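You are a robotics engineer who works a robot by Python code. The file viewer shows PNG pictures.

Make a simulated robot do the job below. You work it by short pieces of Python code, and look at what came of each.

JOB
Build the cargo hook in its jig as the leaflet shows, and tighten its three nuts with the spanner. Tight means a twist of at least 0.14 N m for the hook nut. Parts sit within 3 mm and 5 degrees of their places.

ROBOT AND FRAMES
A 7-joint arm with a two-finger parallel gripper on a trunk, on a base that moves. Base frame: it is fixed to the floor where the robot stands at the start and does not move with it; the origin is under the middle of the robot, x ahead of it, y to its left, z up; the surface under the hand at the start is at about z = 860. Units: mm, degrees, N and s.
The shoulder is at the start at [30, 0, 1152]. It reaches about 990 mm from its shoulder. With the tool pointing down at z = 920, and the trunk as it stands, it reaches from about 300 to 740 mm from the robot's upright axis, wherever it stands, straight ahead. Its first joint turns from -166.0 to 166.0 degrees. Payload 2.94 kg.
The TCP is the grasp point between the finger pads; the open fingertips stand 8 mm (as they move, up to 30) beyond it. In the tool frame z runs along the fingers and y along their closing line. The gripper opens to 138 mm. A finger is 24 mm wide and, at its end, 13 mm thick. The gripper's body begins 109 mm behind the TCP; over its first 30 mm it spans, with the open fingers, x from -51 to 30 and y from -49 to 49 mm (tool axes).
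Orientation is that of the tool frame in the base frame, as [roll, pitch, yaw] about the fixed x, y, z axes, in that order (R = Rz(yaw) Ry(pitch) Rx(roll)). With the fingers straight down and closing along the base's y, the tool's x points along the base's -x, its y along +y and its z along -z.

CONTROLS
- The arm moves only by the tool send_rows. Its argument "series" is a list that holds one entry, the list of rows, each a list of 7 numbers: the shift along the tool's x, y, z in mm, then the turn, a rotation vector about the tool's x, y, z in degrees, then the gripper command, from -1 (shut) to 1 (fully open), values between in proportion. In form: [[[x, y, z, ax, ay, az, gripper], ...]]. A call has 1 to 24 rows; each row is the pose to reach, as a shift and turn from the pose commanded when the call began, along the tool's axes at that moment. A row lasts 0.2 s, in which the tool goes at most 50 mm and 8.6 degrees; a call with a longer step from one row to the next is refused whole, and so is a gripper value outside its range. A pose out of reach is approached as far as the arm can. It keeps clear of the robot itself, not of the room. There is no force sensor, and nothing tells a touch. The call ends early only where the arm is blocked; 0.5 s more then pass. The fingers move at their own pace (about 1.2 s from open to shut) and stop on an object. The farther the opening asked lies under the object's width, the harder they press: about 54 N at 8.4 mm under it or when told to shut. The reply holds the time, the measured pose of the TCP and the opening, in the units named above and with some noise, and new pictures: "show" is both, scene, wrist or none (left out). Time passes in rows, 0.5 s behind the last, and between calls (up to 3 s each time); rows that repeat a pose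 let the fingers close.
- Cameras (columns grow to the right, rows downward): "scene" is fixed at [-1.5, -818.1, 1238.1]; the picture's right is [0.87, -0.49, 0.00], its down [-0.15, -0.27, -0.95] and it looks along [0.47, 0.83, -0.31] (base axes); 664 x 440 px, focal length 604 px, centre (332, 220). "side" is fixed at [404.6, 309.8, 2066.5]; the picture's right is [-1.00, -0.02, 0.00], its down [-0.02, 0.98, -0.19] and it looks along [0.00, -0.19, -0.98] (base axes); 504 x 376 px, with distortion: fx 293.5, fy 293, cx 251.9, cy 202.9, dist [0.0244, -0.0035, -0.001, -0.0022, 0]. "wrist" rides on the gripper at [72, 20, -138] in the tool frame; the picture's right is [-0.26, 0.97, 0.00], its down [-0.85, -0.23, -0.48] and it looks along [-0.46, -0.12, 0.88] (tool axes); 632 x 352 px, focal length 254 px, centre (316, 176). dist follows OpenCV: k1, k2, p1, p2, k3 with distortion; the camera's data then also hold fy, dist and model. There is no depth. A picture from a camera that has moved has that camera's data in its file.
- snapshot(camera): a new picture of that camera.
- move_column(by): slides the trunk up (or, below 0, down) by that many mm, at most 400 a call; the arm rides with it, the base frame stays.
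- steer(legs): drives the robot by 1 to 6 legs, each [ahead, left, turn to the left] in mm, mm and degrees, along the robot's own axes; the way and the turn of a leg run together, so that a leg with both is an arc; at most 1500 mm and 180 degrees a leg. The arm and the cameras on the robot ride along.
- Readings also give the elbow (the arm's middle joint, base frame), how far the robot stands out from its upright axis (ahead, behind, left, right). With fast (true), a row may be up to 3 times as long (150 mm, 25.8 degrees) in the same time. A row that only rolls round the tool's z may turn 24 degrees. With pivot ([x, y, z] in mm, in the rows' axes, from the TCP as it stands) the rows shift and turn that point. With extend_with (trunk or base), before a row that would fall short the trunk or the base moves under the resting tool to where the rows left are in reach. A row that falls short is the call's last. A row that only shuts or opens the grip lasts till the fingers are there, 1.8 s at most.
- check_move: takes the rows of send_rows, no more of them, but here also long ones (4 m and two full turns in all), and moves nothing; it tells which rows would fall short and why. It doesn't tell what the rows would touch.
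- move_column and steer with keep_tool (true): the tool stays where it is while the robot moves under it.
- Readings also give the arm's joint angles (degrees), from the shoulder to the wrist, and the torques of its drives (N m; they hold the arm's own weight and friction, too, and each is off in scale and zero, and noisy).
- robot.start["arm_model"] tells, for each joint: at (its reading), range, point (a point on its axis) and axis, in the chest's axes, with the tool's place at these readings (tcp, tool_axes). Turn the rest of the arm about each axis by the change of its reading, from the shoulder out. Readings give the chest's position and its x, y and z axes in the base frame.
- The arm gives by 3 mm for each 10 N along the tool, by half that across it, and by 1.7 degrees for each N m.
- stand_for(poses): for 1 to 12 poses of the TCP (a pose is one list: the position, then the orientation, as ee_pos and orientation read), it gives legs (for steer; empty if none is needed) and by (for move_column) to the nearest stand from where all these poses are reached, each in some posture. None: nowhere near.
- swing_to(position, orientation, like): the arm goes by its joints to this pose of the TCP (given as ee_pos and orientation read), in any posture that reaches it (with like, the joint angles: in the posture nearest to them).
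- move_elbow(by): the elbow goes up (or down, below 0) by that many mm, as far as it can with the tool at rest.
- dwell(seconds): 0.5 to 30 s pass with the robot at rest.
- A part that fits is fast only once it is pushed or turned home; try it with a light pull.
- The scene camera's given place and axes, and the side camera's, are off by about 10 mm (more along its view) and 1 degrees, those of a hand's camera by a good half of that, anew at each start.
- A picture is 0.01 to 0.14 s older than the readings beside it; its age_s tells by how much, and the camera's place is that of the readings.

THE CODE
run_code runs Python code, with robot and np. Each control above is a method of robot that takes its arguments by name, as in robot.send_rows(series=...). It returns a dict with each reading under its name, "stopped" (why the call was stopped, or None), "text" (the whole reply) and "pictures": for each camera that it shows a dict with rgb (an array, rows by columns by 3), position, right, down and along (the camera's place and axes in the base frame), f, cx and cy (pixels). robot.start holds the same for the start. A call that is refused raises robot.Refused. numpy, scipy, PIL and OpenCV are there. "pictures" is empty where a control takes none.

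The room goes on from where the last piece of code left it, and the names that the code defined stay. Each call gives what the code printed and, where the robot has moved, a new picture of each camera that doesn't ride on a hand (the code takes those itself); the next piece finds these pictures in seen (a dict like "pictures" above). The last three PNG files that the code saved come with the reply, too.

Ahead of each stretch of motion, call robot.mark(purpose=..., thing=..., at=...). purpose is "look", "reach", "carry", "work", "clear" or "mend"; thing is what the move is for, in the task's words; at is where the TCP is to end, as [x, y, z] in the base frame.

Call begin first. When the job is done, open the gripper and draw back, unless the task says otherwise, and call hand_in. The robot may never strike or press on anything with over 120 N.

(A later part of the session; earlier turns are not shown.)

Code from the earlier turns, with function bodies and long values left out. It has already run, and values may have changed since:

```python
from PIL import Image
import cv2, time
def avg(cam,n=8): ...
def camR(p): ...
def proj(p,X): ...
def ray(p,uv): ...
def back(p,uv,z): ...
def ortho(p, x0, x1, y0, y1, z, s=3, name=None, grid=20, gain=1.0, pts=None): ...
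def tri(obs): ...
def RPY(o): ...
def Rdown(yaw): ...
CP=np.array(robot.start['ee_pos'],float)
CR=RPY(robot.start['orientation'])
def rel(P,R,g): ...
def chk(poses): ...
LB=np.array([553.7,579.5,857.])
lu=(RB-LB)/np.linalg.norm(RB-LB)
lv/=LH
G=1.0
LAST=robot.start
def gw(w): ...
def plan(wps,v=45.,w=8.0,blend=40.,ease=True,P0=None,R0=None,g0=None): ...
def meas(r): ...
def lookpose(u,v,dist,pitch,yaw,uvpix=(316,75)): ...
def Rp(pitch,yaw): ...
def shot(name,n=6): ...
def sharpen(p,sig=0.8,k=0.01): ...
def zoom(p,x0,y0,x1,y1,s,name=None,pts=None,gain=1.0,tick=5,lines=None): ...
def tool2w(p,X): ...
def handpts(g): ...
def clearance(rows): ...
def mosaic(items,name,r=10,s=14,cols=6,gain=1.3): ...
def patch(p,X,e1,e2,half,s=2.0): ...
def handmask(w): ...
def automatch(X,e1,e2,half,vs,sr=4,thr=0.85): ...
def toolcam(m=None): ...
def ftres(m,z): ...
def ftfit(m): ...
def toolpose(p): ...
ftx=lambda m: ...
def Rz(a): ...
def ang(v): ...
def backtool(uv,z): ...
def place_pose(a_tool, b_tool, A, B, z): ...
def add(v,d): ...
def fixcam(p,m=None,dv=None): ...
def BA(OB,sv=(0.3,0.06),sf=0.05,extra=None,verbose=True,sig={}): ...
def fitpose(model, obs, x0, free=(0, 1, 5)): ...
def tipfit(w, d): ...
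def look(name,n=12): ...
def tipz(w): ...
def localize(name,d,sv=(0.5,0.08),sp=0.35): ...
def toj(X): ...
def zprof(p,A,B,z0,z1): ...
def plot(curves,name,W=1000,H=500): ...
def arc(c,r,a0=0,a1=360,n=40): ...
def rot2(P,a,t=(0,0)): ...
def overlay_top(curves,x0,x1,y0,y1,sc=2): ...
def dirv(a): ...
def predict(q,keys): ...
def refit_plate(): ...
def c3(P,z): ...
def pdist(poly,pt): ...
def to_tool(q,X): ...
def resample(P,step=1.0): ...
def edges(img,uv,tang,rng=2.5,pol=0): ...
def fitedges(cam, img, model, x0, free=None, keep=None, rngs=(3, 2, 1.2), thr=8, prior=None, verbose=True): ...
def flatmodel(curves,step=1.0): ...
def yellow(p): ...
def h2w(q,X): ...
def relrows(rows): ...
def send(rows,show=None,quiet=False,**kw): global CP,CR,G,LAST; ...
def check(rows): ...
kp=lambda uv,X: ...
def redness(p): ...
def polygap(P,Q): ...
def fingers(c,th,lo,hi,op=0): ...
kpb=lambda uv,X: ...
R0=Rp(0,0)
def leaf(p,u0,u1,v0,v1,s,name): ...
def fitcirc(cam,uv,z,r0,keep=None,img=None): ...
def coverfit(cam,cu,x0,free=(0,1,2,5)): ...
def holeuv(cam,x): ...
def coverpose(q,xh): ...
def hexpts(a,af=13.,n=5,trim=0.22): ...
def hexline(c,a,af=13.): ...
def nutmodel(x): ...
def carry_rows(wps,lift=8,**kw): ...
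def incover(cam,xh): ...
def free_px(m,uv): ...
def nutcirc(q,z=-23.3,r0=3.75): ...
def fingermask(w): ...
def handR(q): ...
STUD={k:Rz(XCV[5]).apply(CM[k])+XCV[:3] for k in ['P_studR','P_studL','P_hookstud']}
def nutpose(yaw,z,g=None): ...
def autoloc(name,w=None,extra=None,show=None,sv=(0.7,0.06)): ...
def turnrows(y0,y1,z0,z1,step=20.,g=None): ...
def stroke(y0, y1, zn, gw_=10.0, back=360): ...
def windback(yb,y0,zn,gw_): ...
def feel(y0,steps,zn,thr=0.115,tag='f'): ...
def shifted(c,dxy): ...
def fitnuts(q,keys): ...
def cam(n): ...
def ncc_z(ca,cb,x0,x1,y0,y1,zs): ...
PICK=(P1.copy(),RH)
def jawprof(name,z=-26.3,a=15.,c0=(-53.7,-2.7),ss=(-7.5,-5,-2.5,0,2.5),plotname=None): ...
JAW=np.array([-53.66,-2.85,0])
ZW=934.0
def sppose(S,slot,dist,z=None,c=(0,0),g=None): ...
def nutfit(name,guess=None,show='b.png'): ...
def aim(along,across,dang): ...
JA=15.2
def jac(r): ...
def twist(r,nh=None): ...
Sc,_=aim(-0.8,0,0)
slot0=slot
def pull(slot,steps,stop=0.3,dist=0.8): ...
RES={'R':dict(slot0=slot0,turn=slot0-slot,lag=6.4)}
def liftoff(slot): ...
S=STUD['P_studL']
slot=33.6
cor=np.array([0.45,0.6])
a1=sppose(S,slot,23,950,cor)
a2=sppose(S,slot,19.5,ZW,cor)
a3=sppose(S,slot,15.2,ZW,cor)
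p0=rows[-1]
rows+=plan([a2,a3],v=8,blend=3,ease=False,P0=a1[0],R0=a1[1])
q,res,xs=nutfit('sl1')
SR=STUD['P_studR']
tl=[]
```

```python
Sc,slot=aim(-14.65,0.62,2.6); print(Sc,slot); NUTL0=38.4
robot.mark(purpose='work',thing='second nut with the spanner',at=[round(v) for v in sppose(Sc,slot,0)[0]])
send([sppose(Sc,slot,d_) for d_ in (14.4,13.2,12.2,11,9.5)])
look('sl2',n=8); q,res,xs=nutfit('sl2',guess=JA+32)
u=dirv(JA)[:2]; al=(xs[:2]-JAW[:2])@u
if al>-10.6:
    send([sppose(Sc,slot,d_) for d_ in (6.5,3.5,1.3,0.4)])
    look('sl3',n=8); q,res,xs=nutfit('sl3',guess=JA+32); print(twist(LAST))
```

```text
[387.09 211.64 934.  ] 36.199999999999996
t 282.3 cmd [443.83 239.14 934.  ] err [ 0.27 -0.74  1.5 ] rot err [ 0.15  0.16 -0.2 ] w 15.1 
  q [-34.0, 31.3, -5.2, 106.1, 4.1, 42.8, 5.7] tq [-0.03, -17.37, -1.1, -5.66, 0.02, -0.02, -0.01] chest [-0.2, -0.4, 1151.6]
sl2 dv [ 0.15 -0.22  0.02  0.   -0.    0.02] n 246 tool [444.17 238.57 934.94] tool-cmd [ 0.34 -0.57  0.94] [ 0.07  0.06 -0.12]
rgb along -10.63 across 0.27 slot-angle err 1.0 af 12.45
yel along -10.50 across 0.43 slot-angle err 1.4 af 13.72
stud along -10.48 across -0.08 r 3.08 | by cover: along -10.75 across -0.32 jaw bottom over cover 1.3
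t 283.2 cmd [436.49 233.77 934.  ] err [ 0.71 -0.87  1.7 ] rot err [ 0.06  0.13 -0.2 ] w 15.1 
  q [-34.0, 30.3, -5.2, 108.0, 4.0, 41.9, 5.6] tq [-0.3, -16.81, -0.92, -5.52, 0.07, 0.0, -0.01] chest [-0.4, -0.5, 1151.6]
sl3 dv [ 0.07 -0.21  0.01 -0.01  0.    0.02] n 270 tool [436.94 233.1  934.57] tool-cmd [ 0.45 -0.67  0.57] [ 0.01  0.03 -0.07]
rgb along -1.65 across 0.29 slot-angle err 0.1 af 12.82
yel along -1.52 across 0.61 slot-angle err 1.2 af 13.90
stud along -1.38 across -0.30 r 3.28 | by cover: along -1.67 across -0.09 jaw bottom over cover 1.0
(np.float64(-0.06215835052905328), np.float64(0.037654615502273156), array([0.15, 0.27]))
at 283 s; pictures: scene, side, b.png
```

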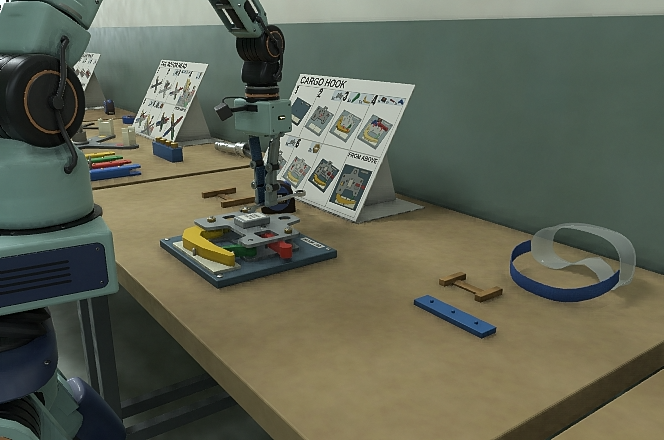

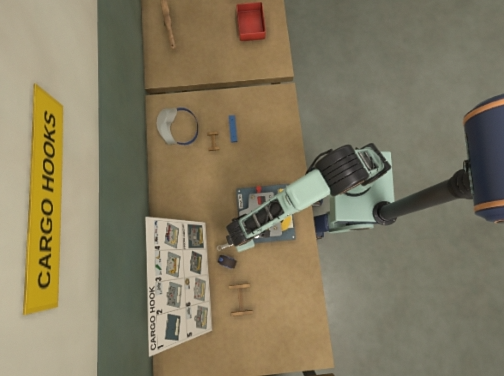

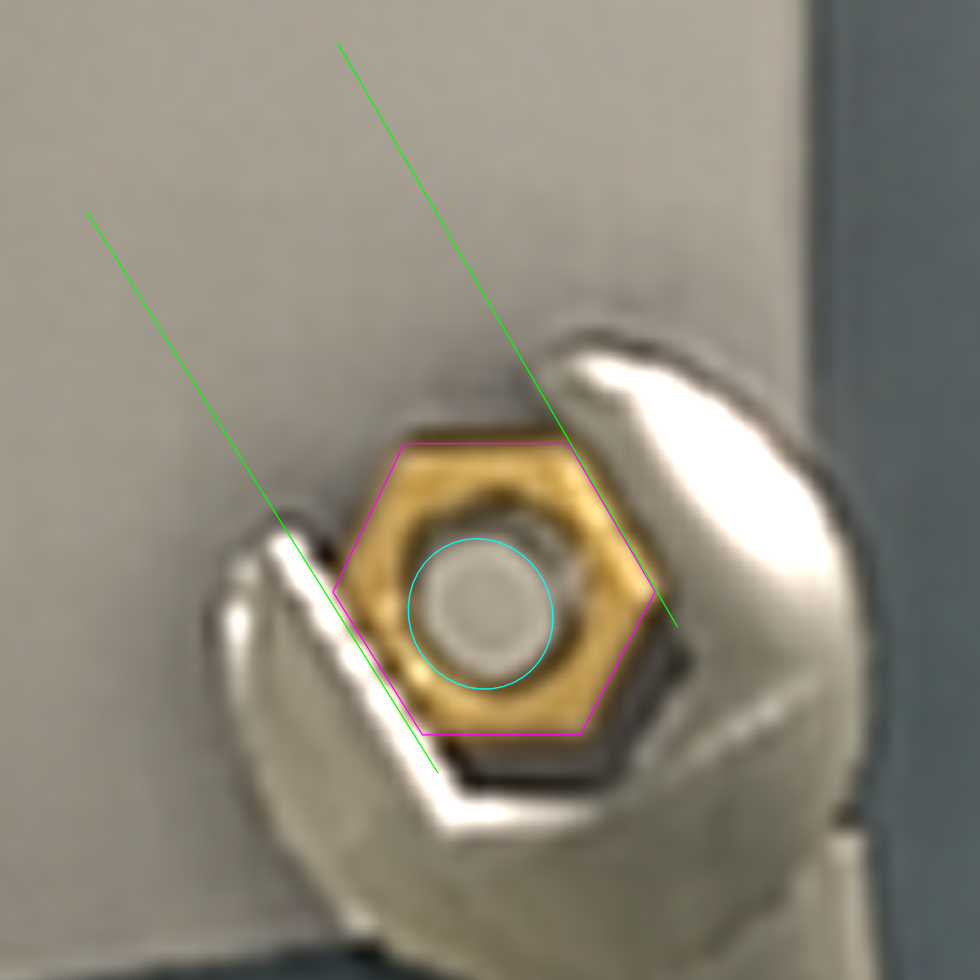

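```python
Sc,_=aim(-1.5,0.1,0); slot0=slot
slot=pull(slot,[15,4,3],stop=0.33)
look('sl4',n=10); q,res,xs=nutfit('sl4',guess=JA+36)
```

```text
turned 15.0 twist 0.16 +- 0.04 F along/across [-1.7  0.1] tq7 0.19 roterr 0.20 w 15.1
turned 19.0 twist 0.22 +- 0.04 F along/across [-1.5 -1.7] tq7 0.16 roterr 0.40 w 15.1
turned 22.0 twist 0.30 +- 0.04 F along/across [-0.1 -2. ] tq7 0.23 roterr 0.50 w 15.1
sl4 dv [-0.54 -0.02  0.04  0.01 -0.    0.05] n 377 tool [440.33 212.68 934.61] tool-cmd [-0.29 -0.5   0.61] [ 0.01 -0.18  0.35]
rgb along -0.08 across 0.06 slot-angle err 3.6 af 12.88
yel along -0.14 across 0.55 slot-angle err 3.6 af 13.74
stud along 0.02 across -0.10 r 3.08 | by cover: along -0.24 across -0.17 jaw bottom over cover 1.0
at 286 s; pictures: scene, side, b.png
```

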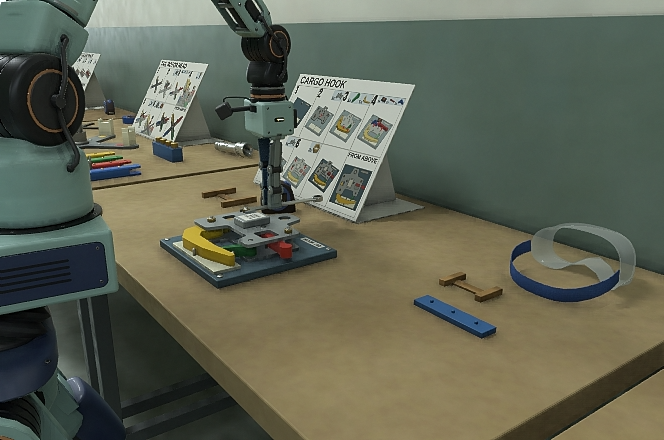

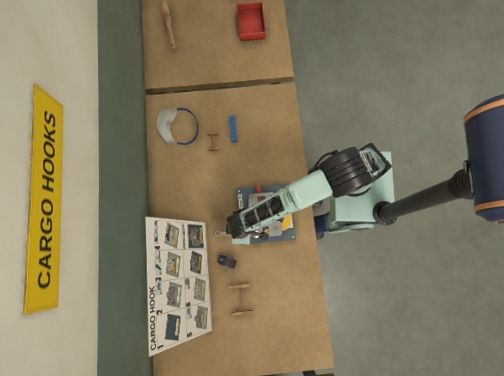

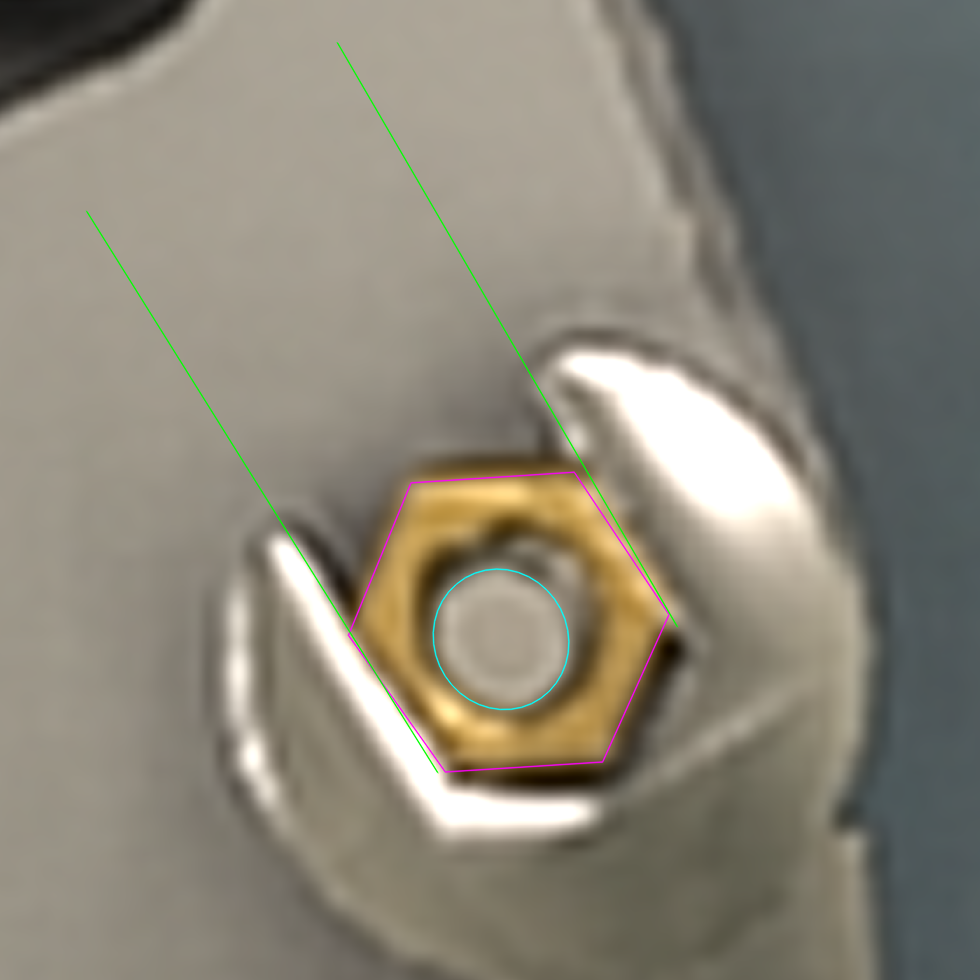

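```python
RES['L']=dict(slot0=slot0,turn=slot0-slot,lag=4)
def liftoff(slot,b=4.0):
    return [sppose(Sc,slot+b/2,0.8),sppose(Sc,slot+b,0.8),sppose(Sc,slot+b,0.8,ZW+4),sppose(Sc,slot+b,0.8,ZW+14)]
rows=liftoff(slot)
S=STUD['P_hookstud']; slot=102.; cor=np.array([0.2,0.5])
a1=sppose(S,slot,23,950,cor); a2=sppose(S,slot,19.5,ZW,cor); a3=sppose(S,slot,15.2,ZW,cor)
p0=rows[-1]
rows+=plan([(p0[0]+[-6,2,16],Rp(0,4),G),([380,230,971],Rp(0,17),G),([322,255,968],Rp(0,56),G),a1],v=34,w=8,blend=14,ease=False,P0=p0[0],R0=p0[1])
rows+=plan([a2,a3],v=8,blend=3,ease=False,P0=a1[0],R0=a1[1])
print(len(rows),[r_[0].round(0).tolist() for r_ in rows],check(rows))
print('tail',[ (r_[0]+(r_[1]*R0.inv()).apply([112,0,-30])).round(0).tolist() for r_ in rows[4:]])
print('jaw',[ (r_[0]+(r_[1]*R0.inv()).apply([-60,-4,-29])).round(0).tolist() for r_ in rows[4:]])
robot.mark(purpose='carry',thing='spanner',at=[round(v) for v in sppose(S,slot,0)[0]])
send(rows)
look('sh1',n=16); q,res,xs=nutfit('sh1'); zoom(q,0,0,632,352,2,'a.png',tick=0)
```

```text
18 [[441.0, 215.0, 934.0], [440.0, 217.0, 934.0], [440.0, 217.0, 938.0], [440.0, 217.0, 948.0], [418.0, 222.0, 966.0], [386.0, 229.0, 970.0], [370.0, 234.0, 970.0], [359.0, 239.0, 970.0], [347.0, 244.0, 969.0], [335.0, 249.0, 969.0], [324.0, 254.0, 968.0], [319.0, 257.0, 964.0], [315.0, 259.0, 959.0], [311.0, 261.0, 955.0], [307.0, 263.0, 950.0], [307.0, 261.0, 943.0], [308.0, 260.0, 937.0], [309.0, 255.0, 934.0]] every row is in reach
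tail [[529.0, 237.0, 936.0], [494.0, 259.0, 940.0], [473.0, 279.0, 940.0], [454.0, 298.0, 940.0], [433.0, 315.0, 939.0], [411.0, 332.0, 939.0], [388.0, 346.0, 938.0], [369.0, 357.0, 934.0], [351.0, 365.0, 929.0], [332.0, 371.0, 925.0], [313.0, 375.0, 920.0], [313.0, 373.0, 913.0], [314.0, 372.0, 907.0], [315.0, 367.0, 904.0]]
jaw [[359.0, 210.0, 937.0], [330.0, 209.0, 941.0], [317.0, 207.0, 941.0], [309.0, 205.0, 941.0], [303.0, 203.0, 940.0], [297.0, 203.0, 940.0], [293.0, 203.0, 939.0], [295.0, 201.0, 935.0], [299.0, 201.0, 930.0], [303.0, 201.0, 926.0], [308.0, 203.0, 921.0], [308.0, 201.0, 914.0], [308.0, 200.0, 908.0], [309.0, 195.0, 905.0]]
t 289.8 cmd [308.54 255.23 934.  ] err [ 0.16 -0.53  2.3 ] rot err [-0.01 -0.1  -0.3 ] w 15.1 
  q [-35.2, 20.0, 8.1, 126.4, -5.1, 33.9, -39.5] tq [0.06, -13.76, -0.22, -5.06, 0.04, 0.12, -0.01] chest [0.4, 0.5, 1152.0]
sh1 dv [-0.07 -0.3  -0.17 -0.01 -0.01 -0.02] n 197 tool [308.37 254.53 935.09] tool-cmd [-0.17 -0.7   1.09] [ 0.03 -0.09 -0.21]
rgb along -15.08 across 0.50 slot-angle err -0.3 af 12.71
yel along -15.04 across 0.57 slot-angle err -0.6 af 13.96
stud along -15.26 across 0.24 r 3.09 | by cover: along -15.04 across -0.22 jaw bottom over cover 1.5
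at 290 s; pictures: scene, side, b.png, a.png
```

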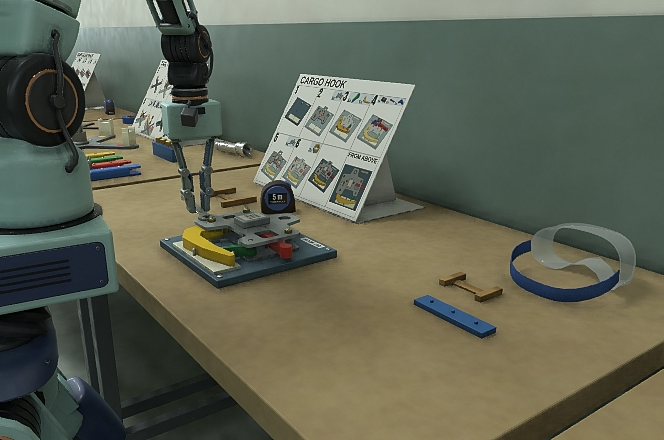

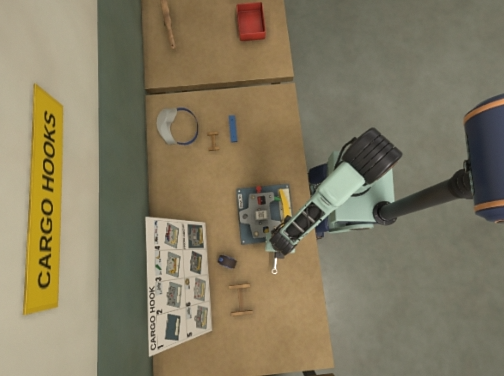

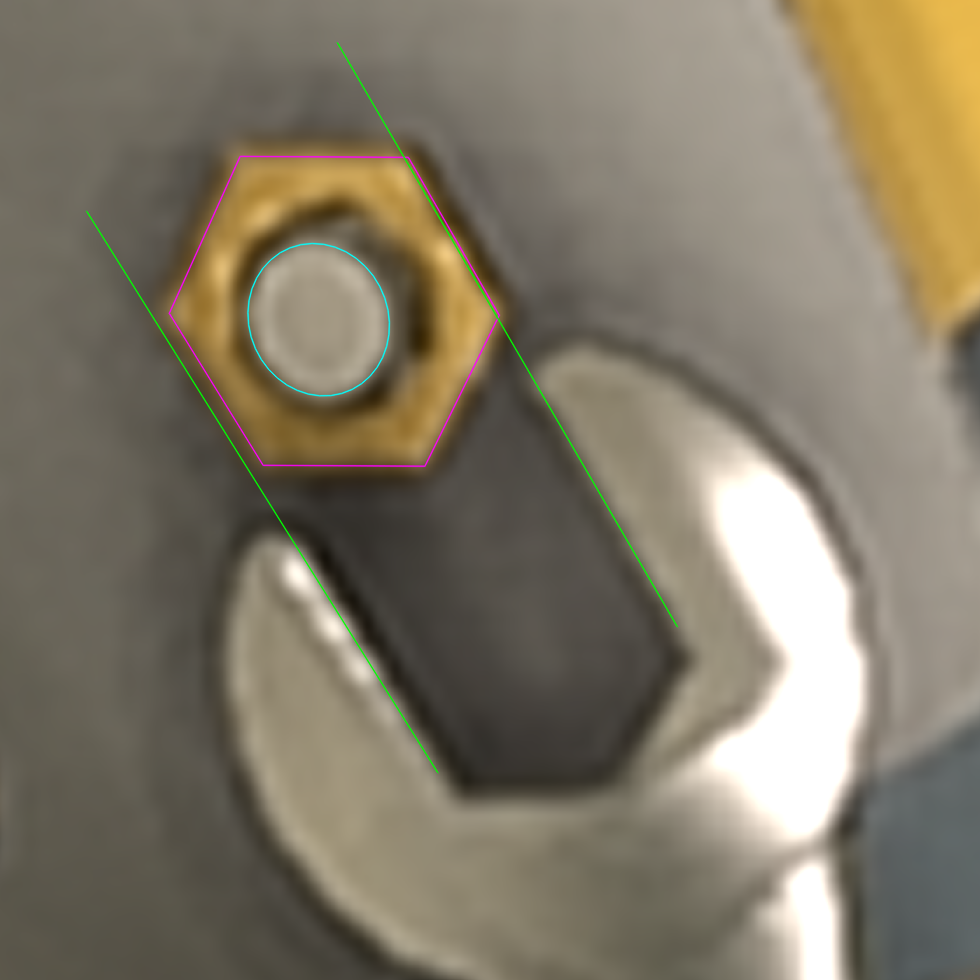

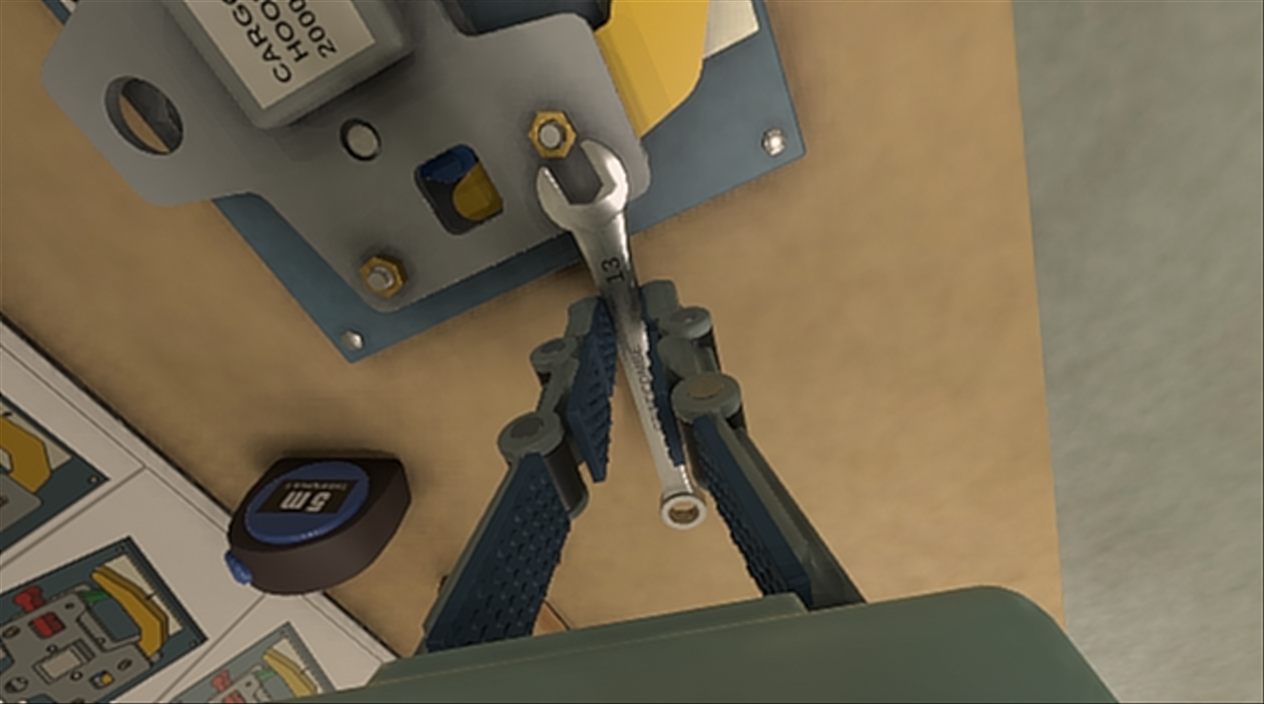

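```python
Sc,slot=aim(-15.2,0.3,0.0); print(Sc,slot)
robot.mark(purpose='work',thing='hook nut with the spanner',at=[round(v) for v in sppose(Sc,slot,0)[0]])
send([sppose(Sc,slot,d_) for d_ in (14,12.8,11.6,10.4,9)])
look('sh2',n=8); q,res,xs=nutfit('sh2')
u=dirv(JA)[:2]; al=(xs[:2]-JAW[:2])@u
if al>-10.4:
    send([sppose(Sc,slot,d_) for d_ in (6,3,1,0.2)])
    look('sh3',n=8); q,res,xs=nutfit('sh3'); print(twist(LAST))
```

```text
[311.25 186.57 934.  ] 102.0
t 291.0 cmd [309.53 249.1  934.  ] err [0.07 0.1  1.  ] rot err [-0.11 -0.09 -0.3 ] w 15.1 
  q [-34.6, 19.7, 8.0, 127.0, -5.1, 33.6, -40.2] tq [-0.13, -13.19, -0.26, -4.86, 0.1, -0.01, 0.01] chest [0.4, 0.4, 1152.0]
sh2 dv [-0.05 -0.69 -0.16 -0.01 -0.01 -0.02] n 205 tool [309.3  248.48 934.49] tool-cmd [-0.23 -0.63  0.49] [-0.04 -0.06 -0.22]
rgb along -8.96 across 0.07 slot-angle err -1.0 af 12.78
yel along -8.98 across 0.21 slot-angle err -0.1 af 14.08
stud along -9.01 across -0.02 r 3.03 | by cover: along -8.90 across -0.57 jaw bottom over cover 0.9
t 292.1 cmd [311.36 240.5  934.  ] err [ 1.34 -1.    1.5 ] rot err [-0.01 -0.1  -0.3 ] w 15.1 
  q [-33.3, 19.1, 7.9, 127.9, -4.8, 33.3, -41.7] tq [0.0, -13.3, -0.05, -4.86, 0.13, -0.04, -0.01] chest [0.4, 0.4, 1152.0]
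sh3 dv [-0.38 -0.53  0.28 -0.02 -0.01 -0.02] n 210 tool [311.23 239.26 934.9 ] tool-cmd [-0.13 -1.24  0.9 ] [-0.01 -0.06 -0.21]
rgb along 0.42 across -0.00 slot-angle err 0.0 af 12.99
yel along 0.47 across 0.17 slot-angle err -1.1 af 14.42
stud along 0.35 across 0.05 r 3.08 | by cover: along 0.50 across -0.56 jaw bottom over cover 1.3
(np.float64(-0.04966102078114275), np.float64(0.03808187758374236), array([0.56, 0.09]))
at 292 s; pictures: scene, side, b.png
```

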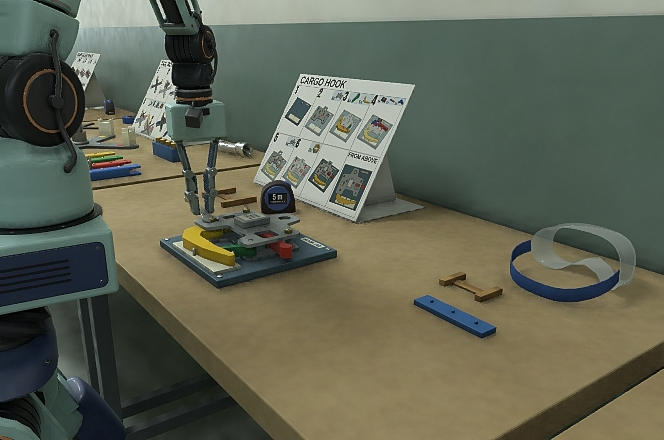

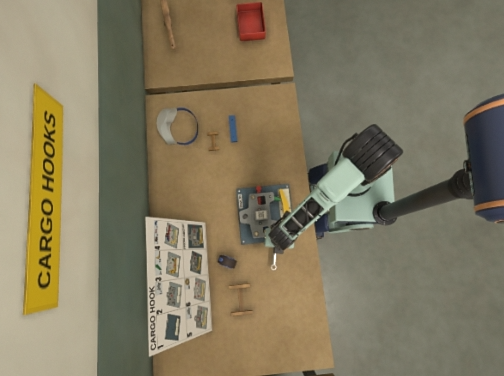

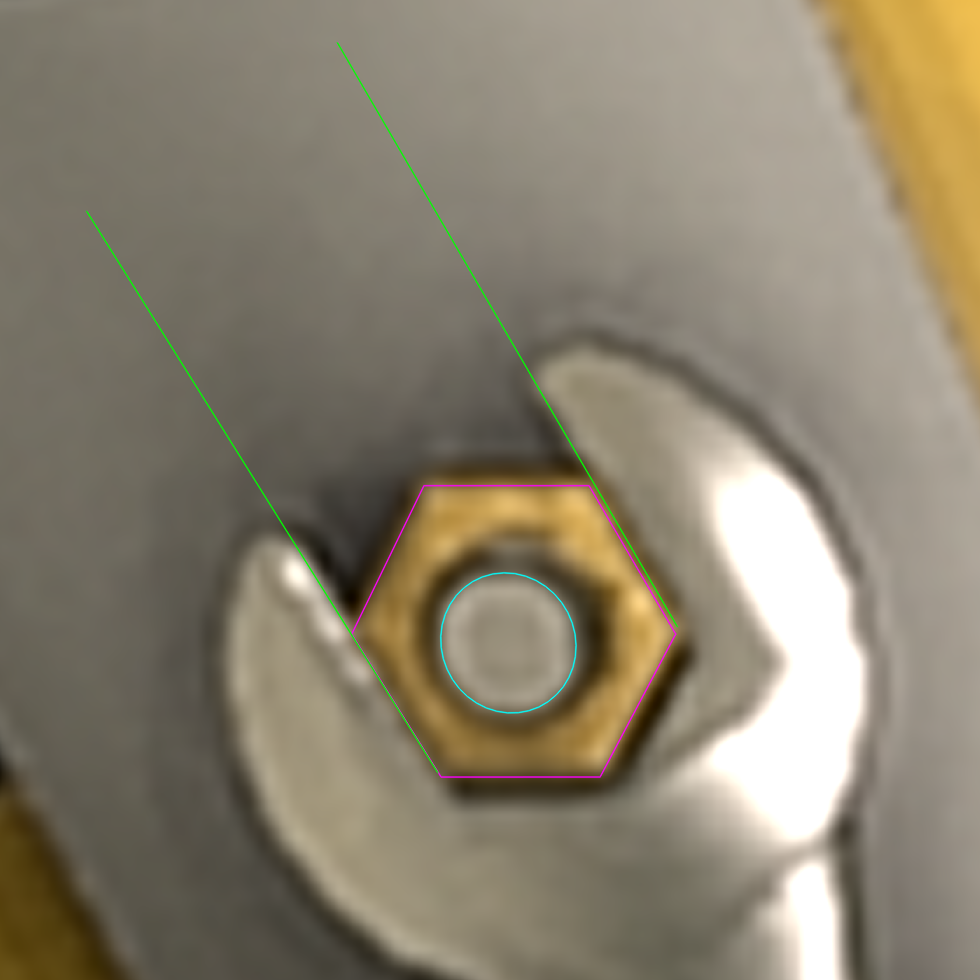

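```python
Sc,_=aim(0.4,0.0,0); slot0=slot
slot=pull(slot,[15,4,3],stop=0.33,dist=0.3)
look('sh4',n=10); q,res,xs=nutfit('sh4',guess=JA+35)
```

```text
turned 15.0 twist 0.15 +- 0.04 F along/across [0.1 0.3] tq7 0.22 roterr 0.20 w 15.1
turned 19.0 twist 0.25 +- 0.04 F along/across [-0.5  0.2] tq7 0.3 roterr 0.20 w 15.1
turned 22.0 twist 0.25 +- 0.04 F along/across [-0.8  0.1] tq7 0.3 roterr -0.10 w 15.1
sh4 dv [ 0.16  0.19  0.2  -0.   -0.01  0.07] n 279 tool [331.16 236.61 935.06] tool-cmd [-0.29 -0.61  1.06] [0.   0.03 0.  ]
rgb along -0.35 across 0.01 slot-angle err 2.8 af 13.03
yel along -0.18 across 0.25 slot-angle err 7.7 af 14.61
stud along -0.39 across -0.03 r 3.04 | by cover: along -0.62 across -0.58 jaw bottom over cover 1.5
at 295 s; pictures: scene, side, b.png
```

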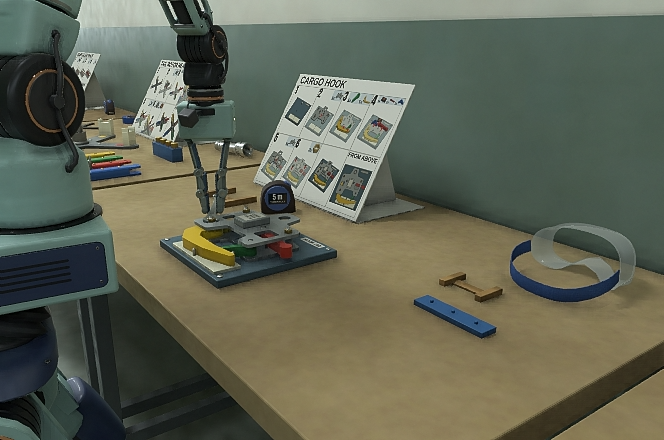

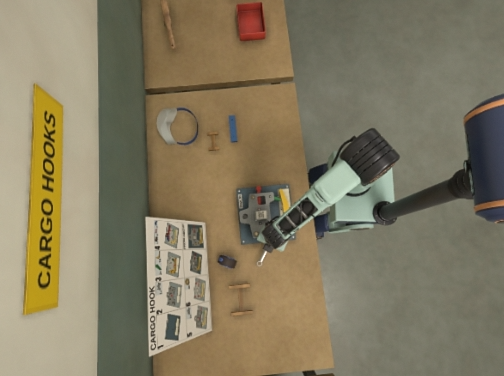

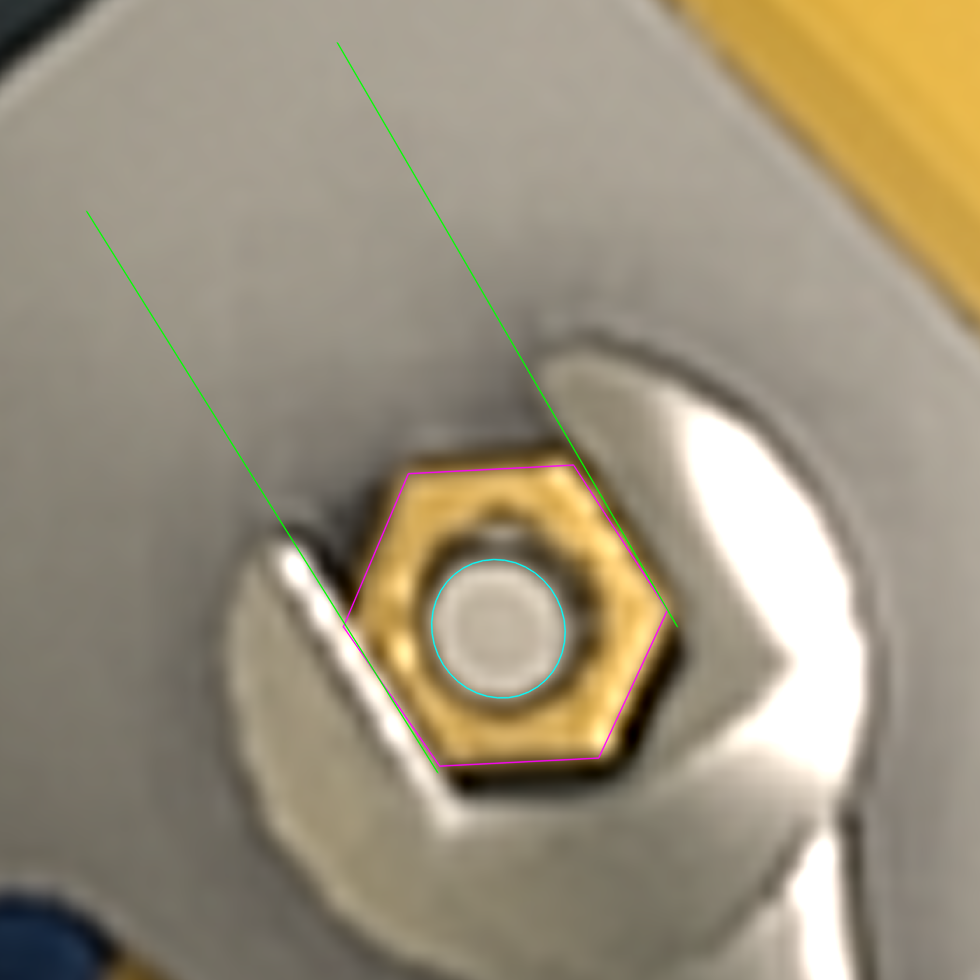

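```python
RES['H']=dict(slot0=slot0,turn=slot0-slot,lag=4)
rows=[sppose(Sc,slot+2,0.5),sppose(Sc,slot+3.8,0.7),sppose(Sc,slot+3.8,0.7,ZW+4),sppose(Sc,slot+3.8,0.7,ZW+14)]
p0=rows[-1]; PP,RP=PICK
rows+=plan([(p0[0]+[3,-10,16],Rp(0,65),G),([348,120,966],Rp(0,43),G),([345,-40,958],Rp(0,17),G),(PP+[2,6,26],RP,G)],v=40,w=8,blend=18,ease=False,P0=p0[0],R0=p0[1])
rows+=[(PP+[0.3,1,13],RP,G),(PP+[0,0,6],RP,G),(PP+[0,0,2.2],RP,G),(PP+[0,0,0.2],RP,G)]
print(len(rows),[r_[0].round(0).tolist() for r_ in rows]); ck=check(rows); print(ck)
if 'every row' in ck:
    robot.mark(purpose='carry',thing='spanner',at=[302,-167,889])
    send(rows)
    q=look('sp4',n=8); print(q['tP']); zoom(q,0,0,632,352,2,'a.png',tick=0)
```

```text
19 [[330.0, 238.0, 934.0], [328.0, 239.0, 934.0], [328.0, 239.0, 938.0], [328.0, 239.0, 948.0], [334.0, 210.0, 964.0], [340.0, 171.0, 965.0], [346.0, 133.0, 966.0], [348.0, 95.0, 965.0], [347.0, 56.0, 963.0], [346.0, 18.0, 961.0], [345.0, -21.0, 959.0], [339.0, -57.0, 952.0], [327.0, -92.0, 939.0], [315.0, -127.0, 927.0], [304.0, -161.0, 915.0], [302.0, -166.0, 902.0], [302.0, -167.0, 895.0], [302.0, -167.0, 891.0], [302.0, -167.0, 889.0]]
every row is in reach
t 299.0 cmd [ 301.7 -167.1  888.8] err [-0.6 -0.8  2.1] rot err [-0.02  0.2  -0.2 ] w 15.1 
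  q [13.6, 22.1, -19.6, 137.9, 19.0, 22.4, -56.3] tq [-0.89, -11.55, -1.77, -3.81, -0.04, 0.16, 0.05] chest [0.4, 0.4, 1152.0]
[ 301.31 -167.47  889.98]
at 299 s; pictures: scene, side, a.png
```

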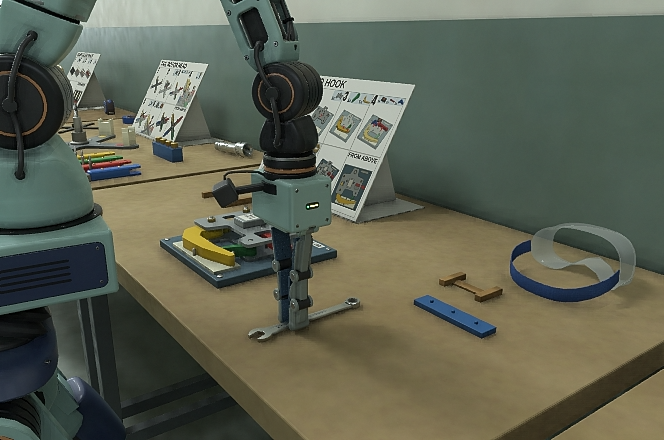

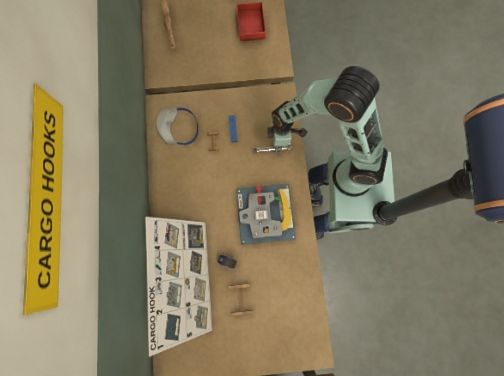

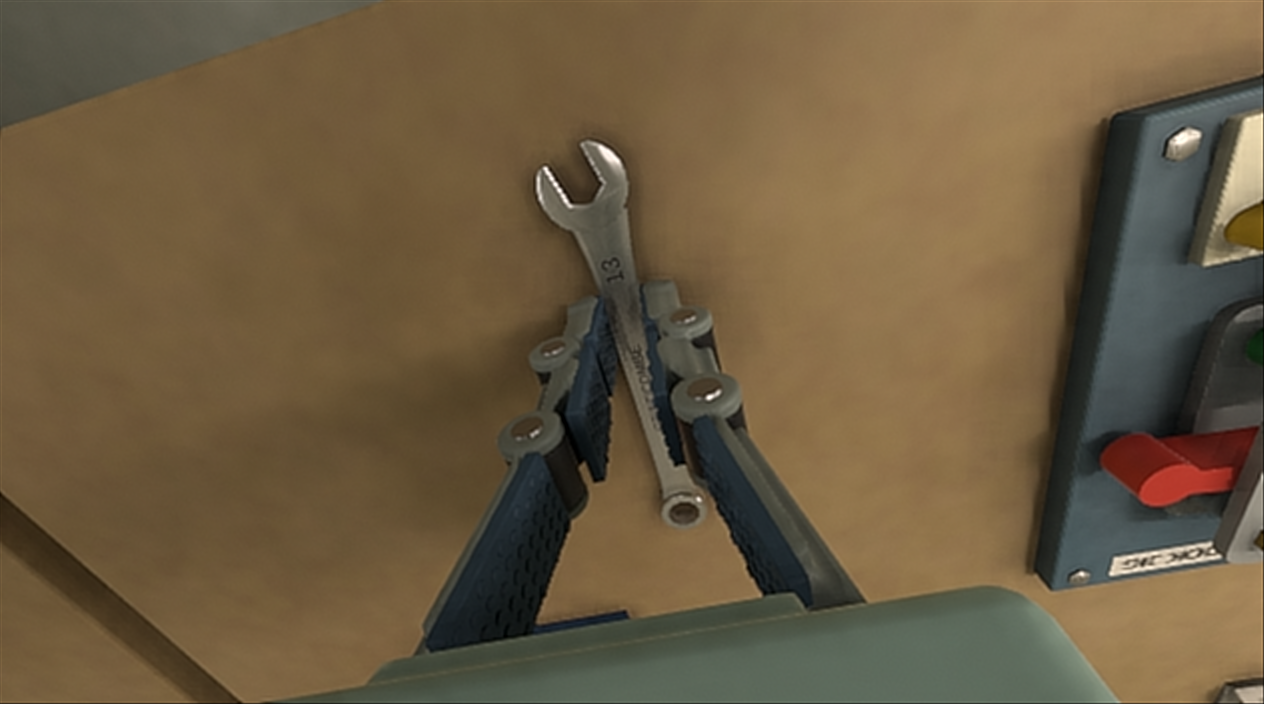

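```python
PE=np.array([330.,-110.,1060.])
rows=[(CP,CR,gw(25))]+plan([(CP+[0,0,40],CR,gw(45)),(PE,CR,1.0)],v=30,blend=15,g0=gw(25))
print(len(rows),check(rows))
robot.mark(purpose='clear',thing='spanner',at=PE.tolist())
send(rows)
q=look('end',n=24); zoom(q,0,0,632,352,2,'a.png',tick=0)
ortho(q,215,480,-10,260,897,4,'b.png',grid=0,gain=1.1)
pc=fixcam(sharpen(avg('scene',16),0.7,0.03)); zoom(pc,150,170,380,350,5.5,'c.png',tick=0)
```

```text
9 every row is in reach
t 301.4 cmd [ 330. -110. 1060.] err [ 0.5 -0.5  2.6] rot err [-0.33  0.26 -0.2 ] w 137.6 
  q [-2.9, -2.8, -22.3, 128.9, -1.6, 53.9, -25.0] tq [0.04, -6.9, -0.6, -6.83, 0.14, 0.01, 0.0] chest [0.3, 0.4, 1151.9]
at 301 s; pictures: scene, side, a.png, b.png, c.png
```

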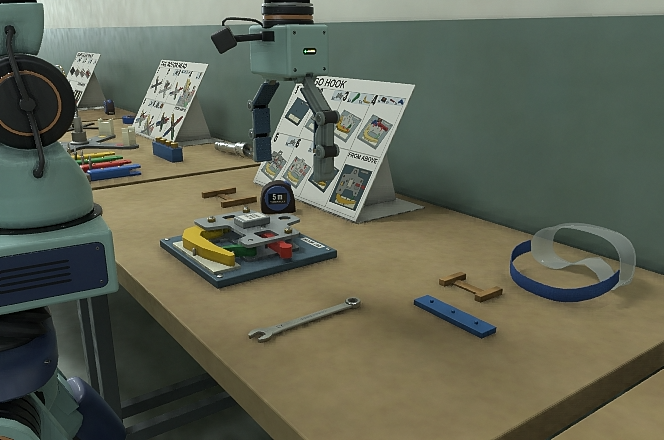

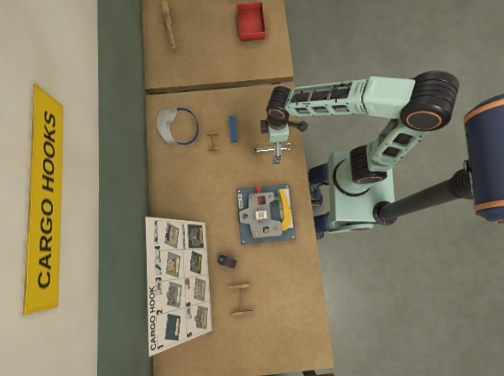

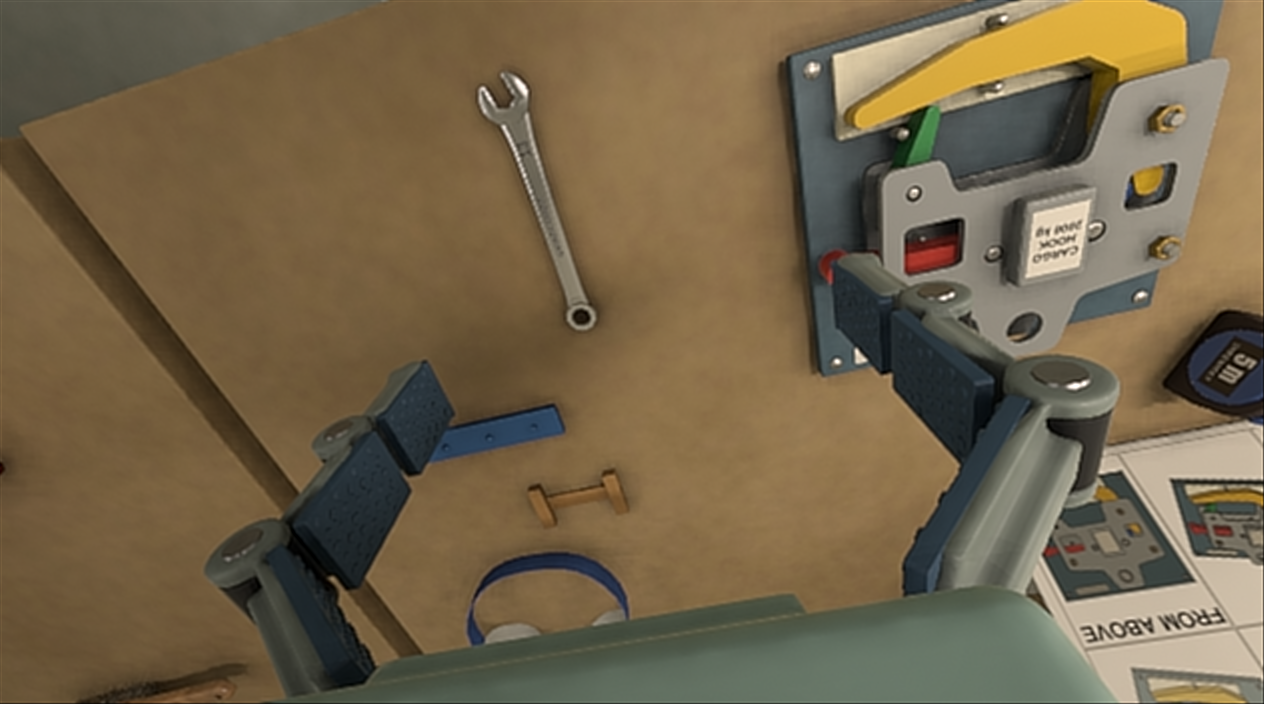

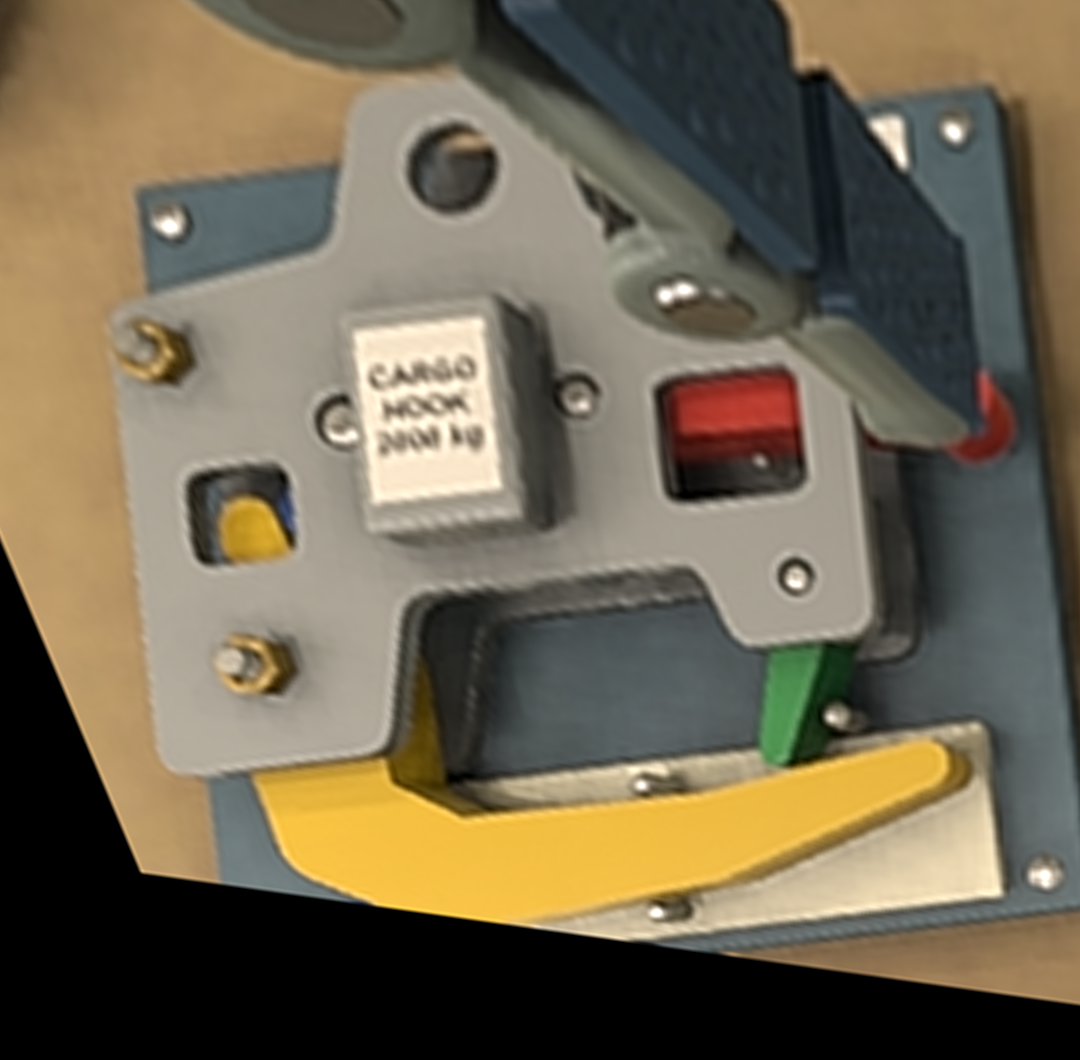

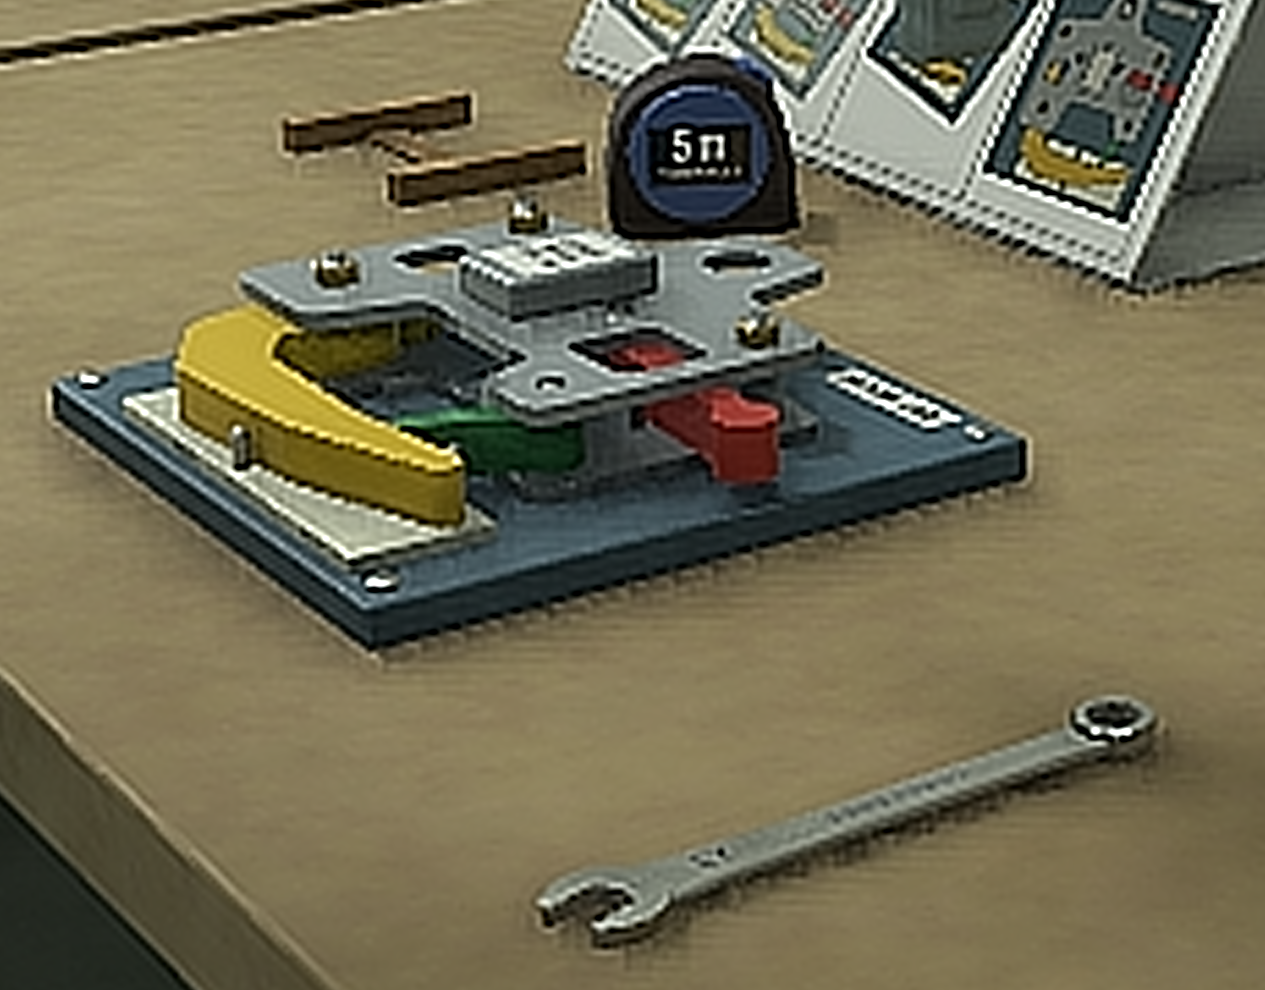

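```python
c=cam('sr1')
def leafimg(p,u0,u1,v0,v1,s):
    U,V=np.meshgrid(u0+(np.arange(int((u1-u0)*s))+.5)/s, v1-(np.arange(int((v1-v0)*s))+.5)/s)
    uv=proj(p,LB+U.reshape(-1,1)*lu+V.reshape(-1,1)*lv).astype(np.float32)
    return np.clip(cv2.remap(p['rgb'].astype(np.float32),uv[:,0].reshape(U.shape),uv[:,1].reshape(U.shape),cv2.INTER_CUBIC)*1.25,0,255).astype(np.uint8)
A_=leafimg(c,312,420,8,116,6.5)
g=cam('n3g'); B_=ortho(g,215,485,-15,255,897,2.6,None,grid=0,gain=1.1)
M=cv2.getRotationMatrix2D((351,351),-6.1,1); B_=cv2.warpAffine(B_,M,(702,702))
Image.fromarray(np.hstack([A_,B_])).save('a.png')
tl=[]
for k,a_,n in (('P_studL',(38.4-30,38.4-30-19),'sh1'),('P_hookstud',(102-30,102-30-18),'end'),('P_studL',(38.4-30,38.4-30-19),'end')):
    cc_=cam(n) if n!='end' else autoloc('end'); SS=STUD[k]; im=ortho(cc_,SS[0]-12,SS[0]+12,SS[1]-12,SS[1]+12,910.6,18,None,grid=0,gain=1.3)
    for aa,col in zip(a_,((255,0,255),(0,255,0))):
        H=hexline(SS,aa); cv2.polylines(im,[np.c_[(SS[1]+12-H[:,1])*18,(SS[0]+12-H[:,0])*18].astype(np.int32)],False,col,1,cv2.LINE_AA)
    tl.append(im)
Image.fromarray(np.hstack(tl)).save('b.png')
s0=robot.start['pictures']; 
Image.fromarray(np.vstack([np.hstack([s0['scene']['rgb'],seen['scene']['rgb']]),np.pad(np.hstack([s0['side']['rgb'],seen['side']['rgb']]),((0,0),(0,320),(0,0)))])).save('c.png')
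```

```text
end dv [-0.38  0.61 -0.14  0.    0.02 -0.02] n 330 tool [ 329.94 -109.7  1061.31] tool-cmd [-0.06  0.3   1.31] [-0.18  0.14 -0.19]
end dv [-0.38  0.61 -0.14  0.    0.02 -0.02] n 330 tool [ 329.94 -109.7  1061.31] tool-cmd [-0.06  0.3   1.31] [-0.18  0.14 -0.19]
at 301 s; pictures: a.png, b.png, c.png
```

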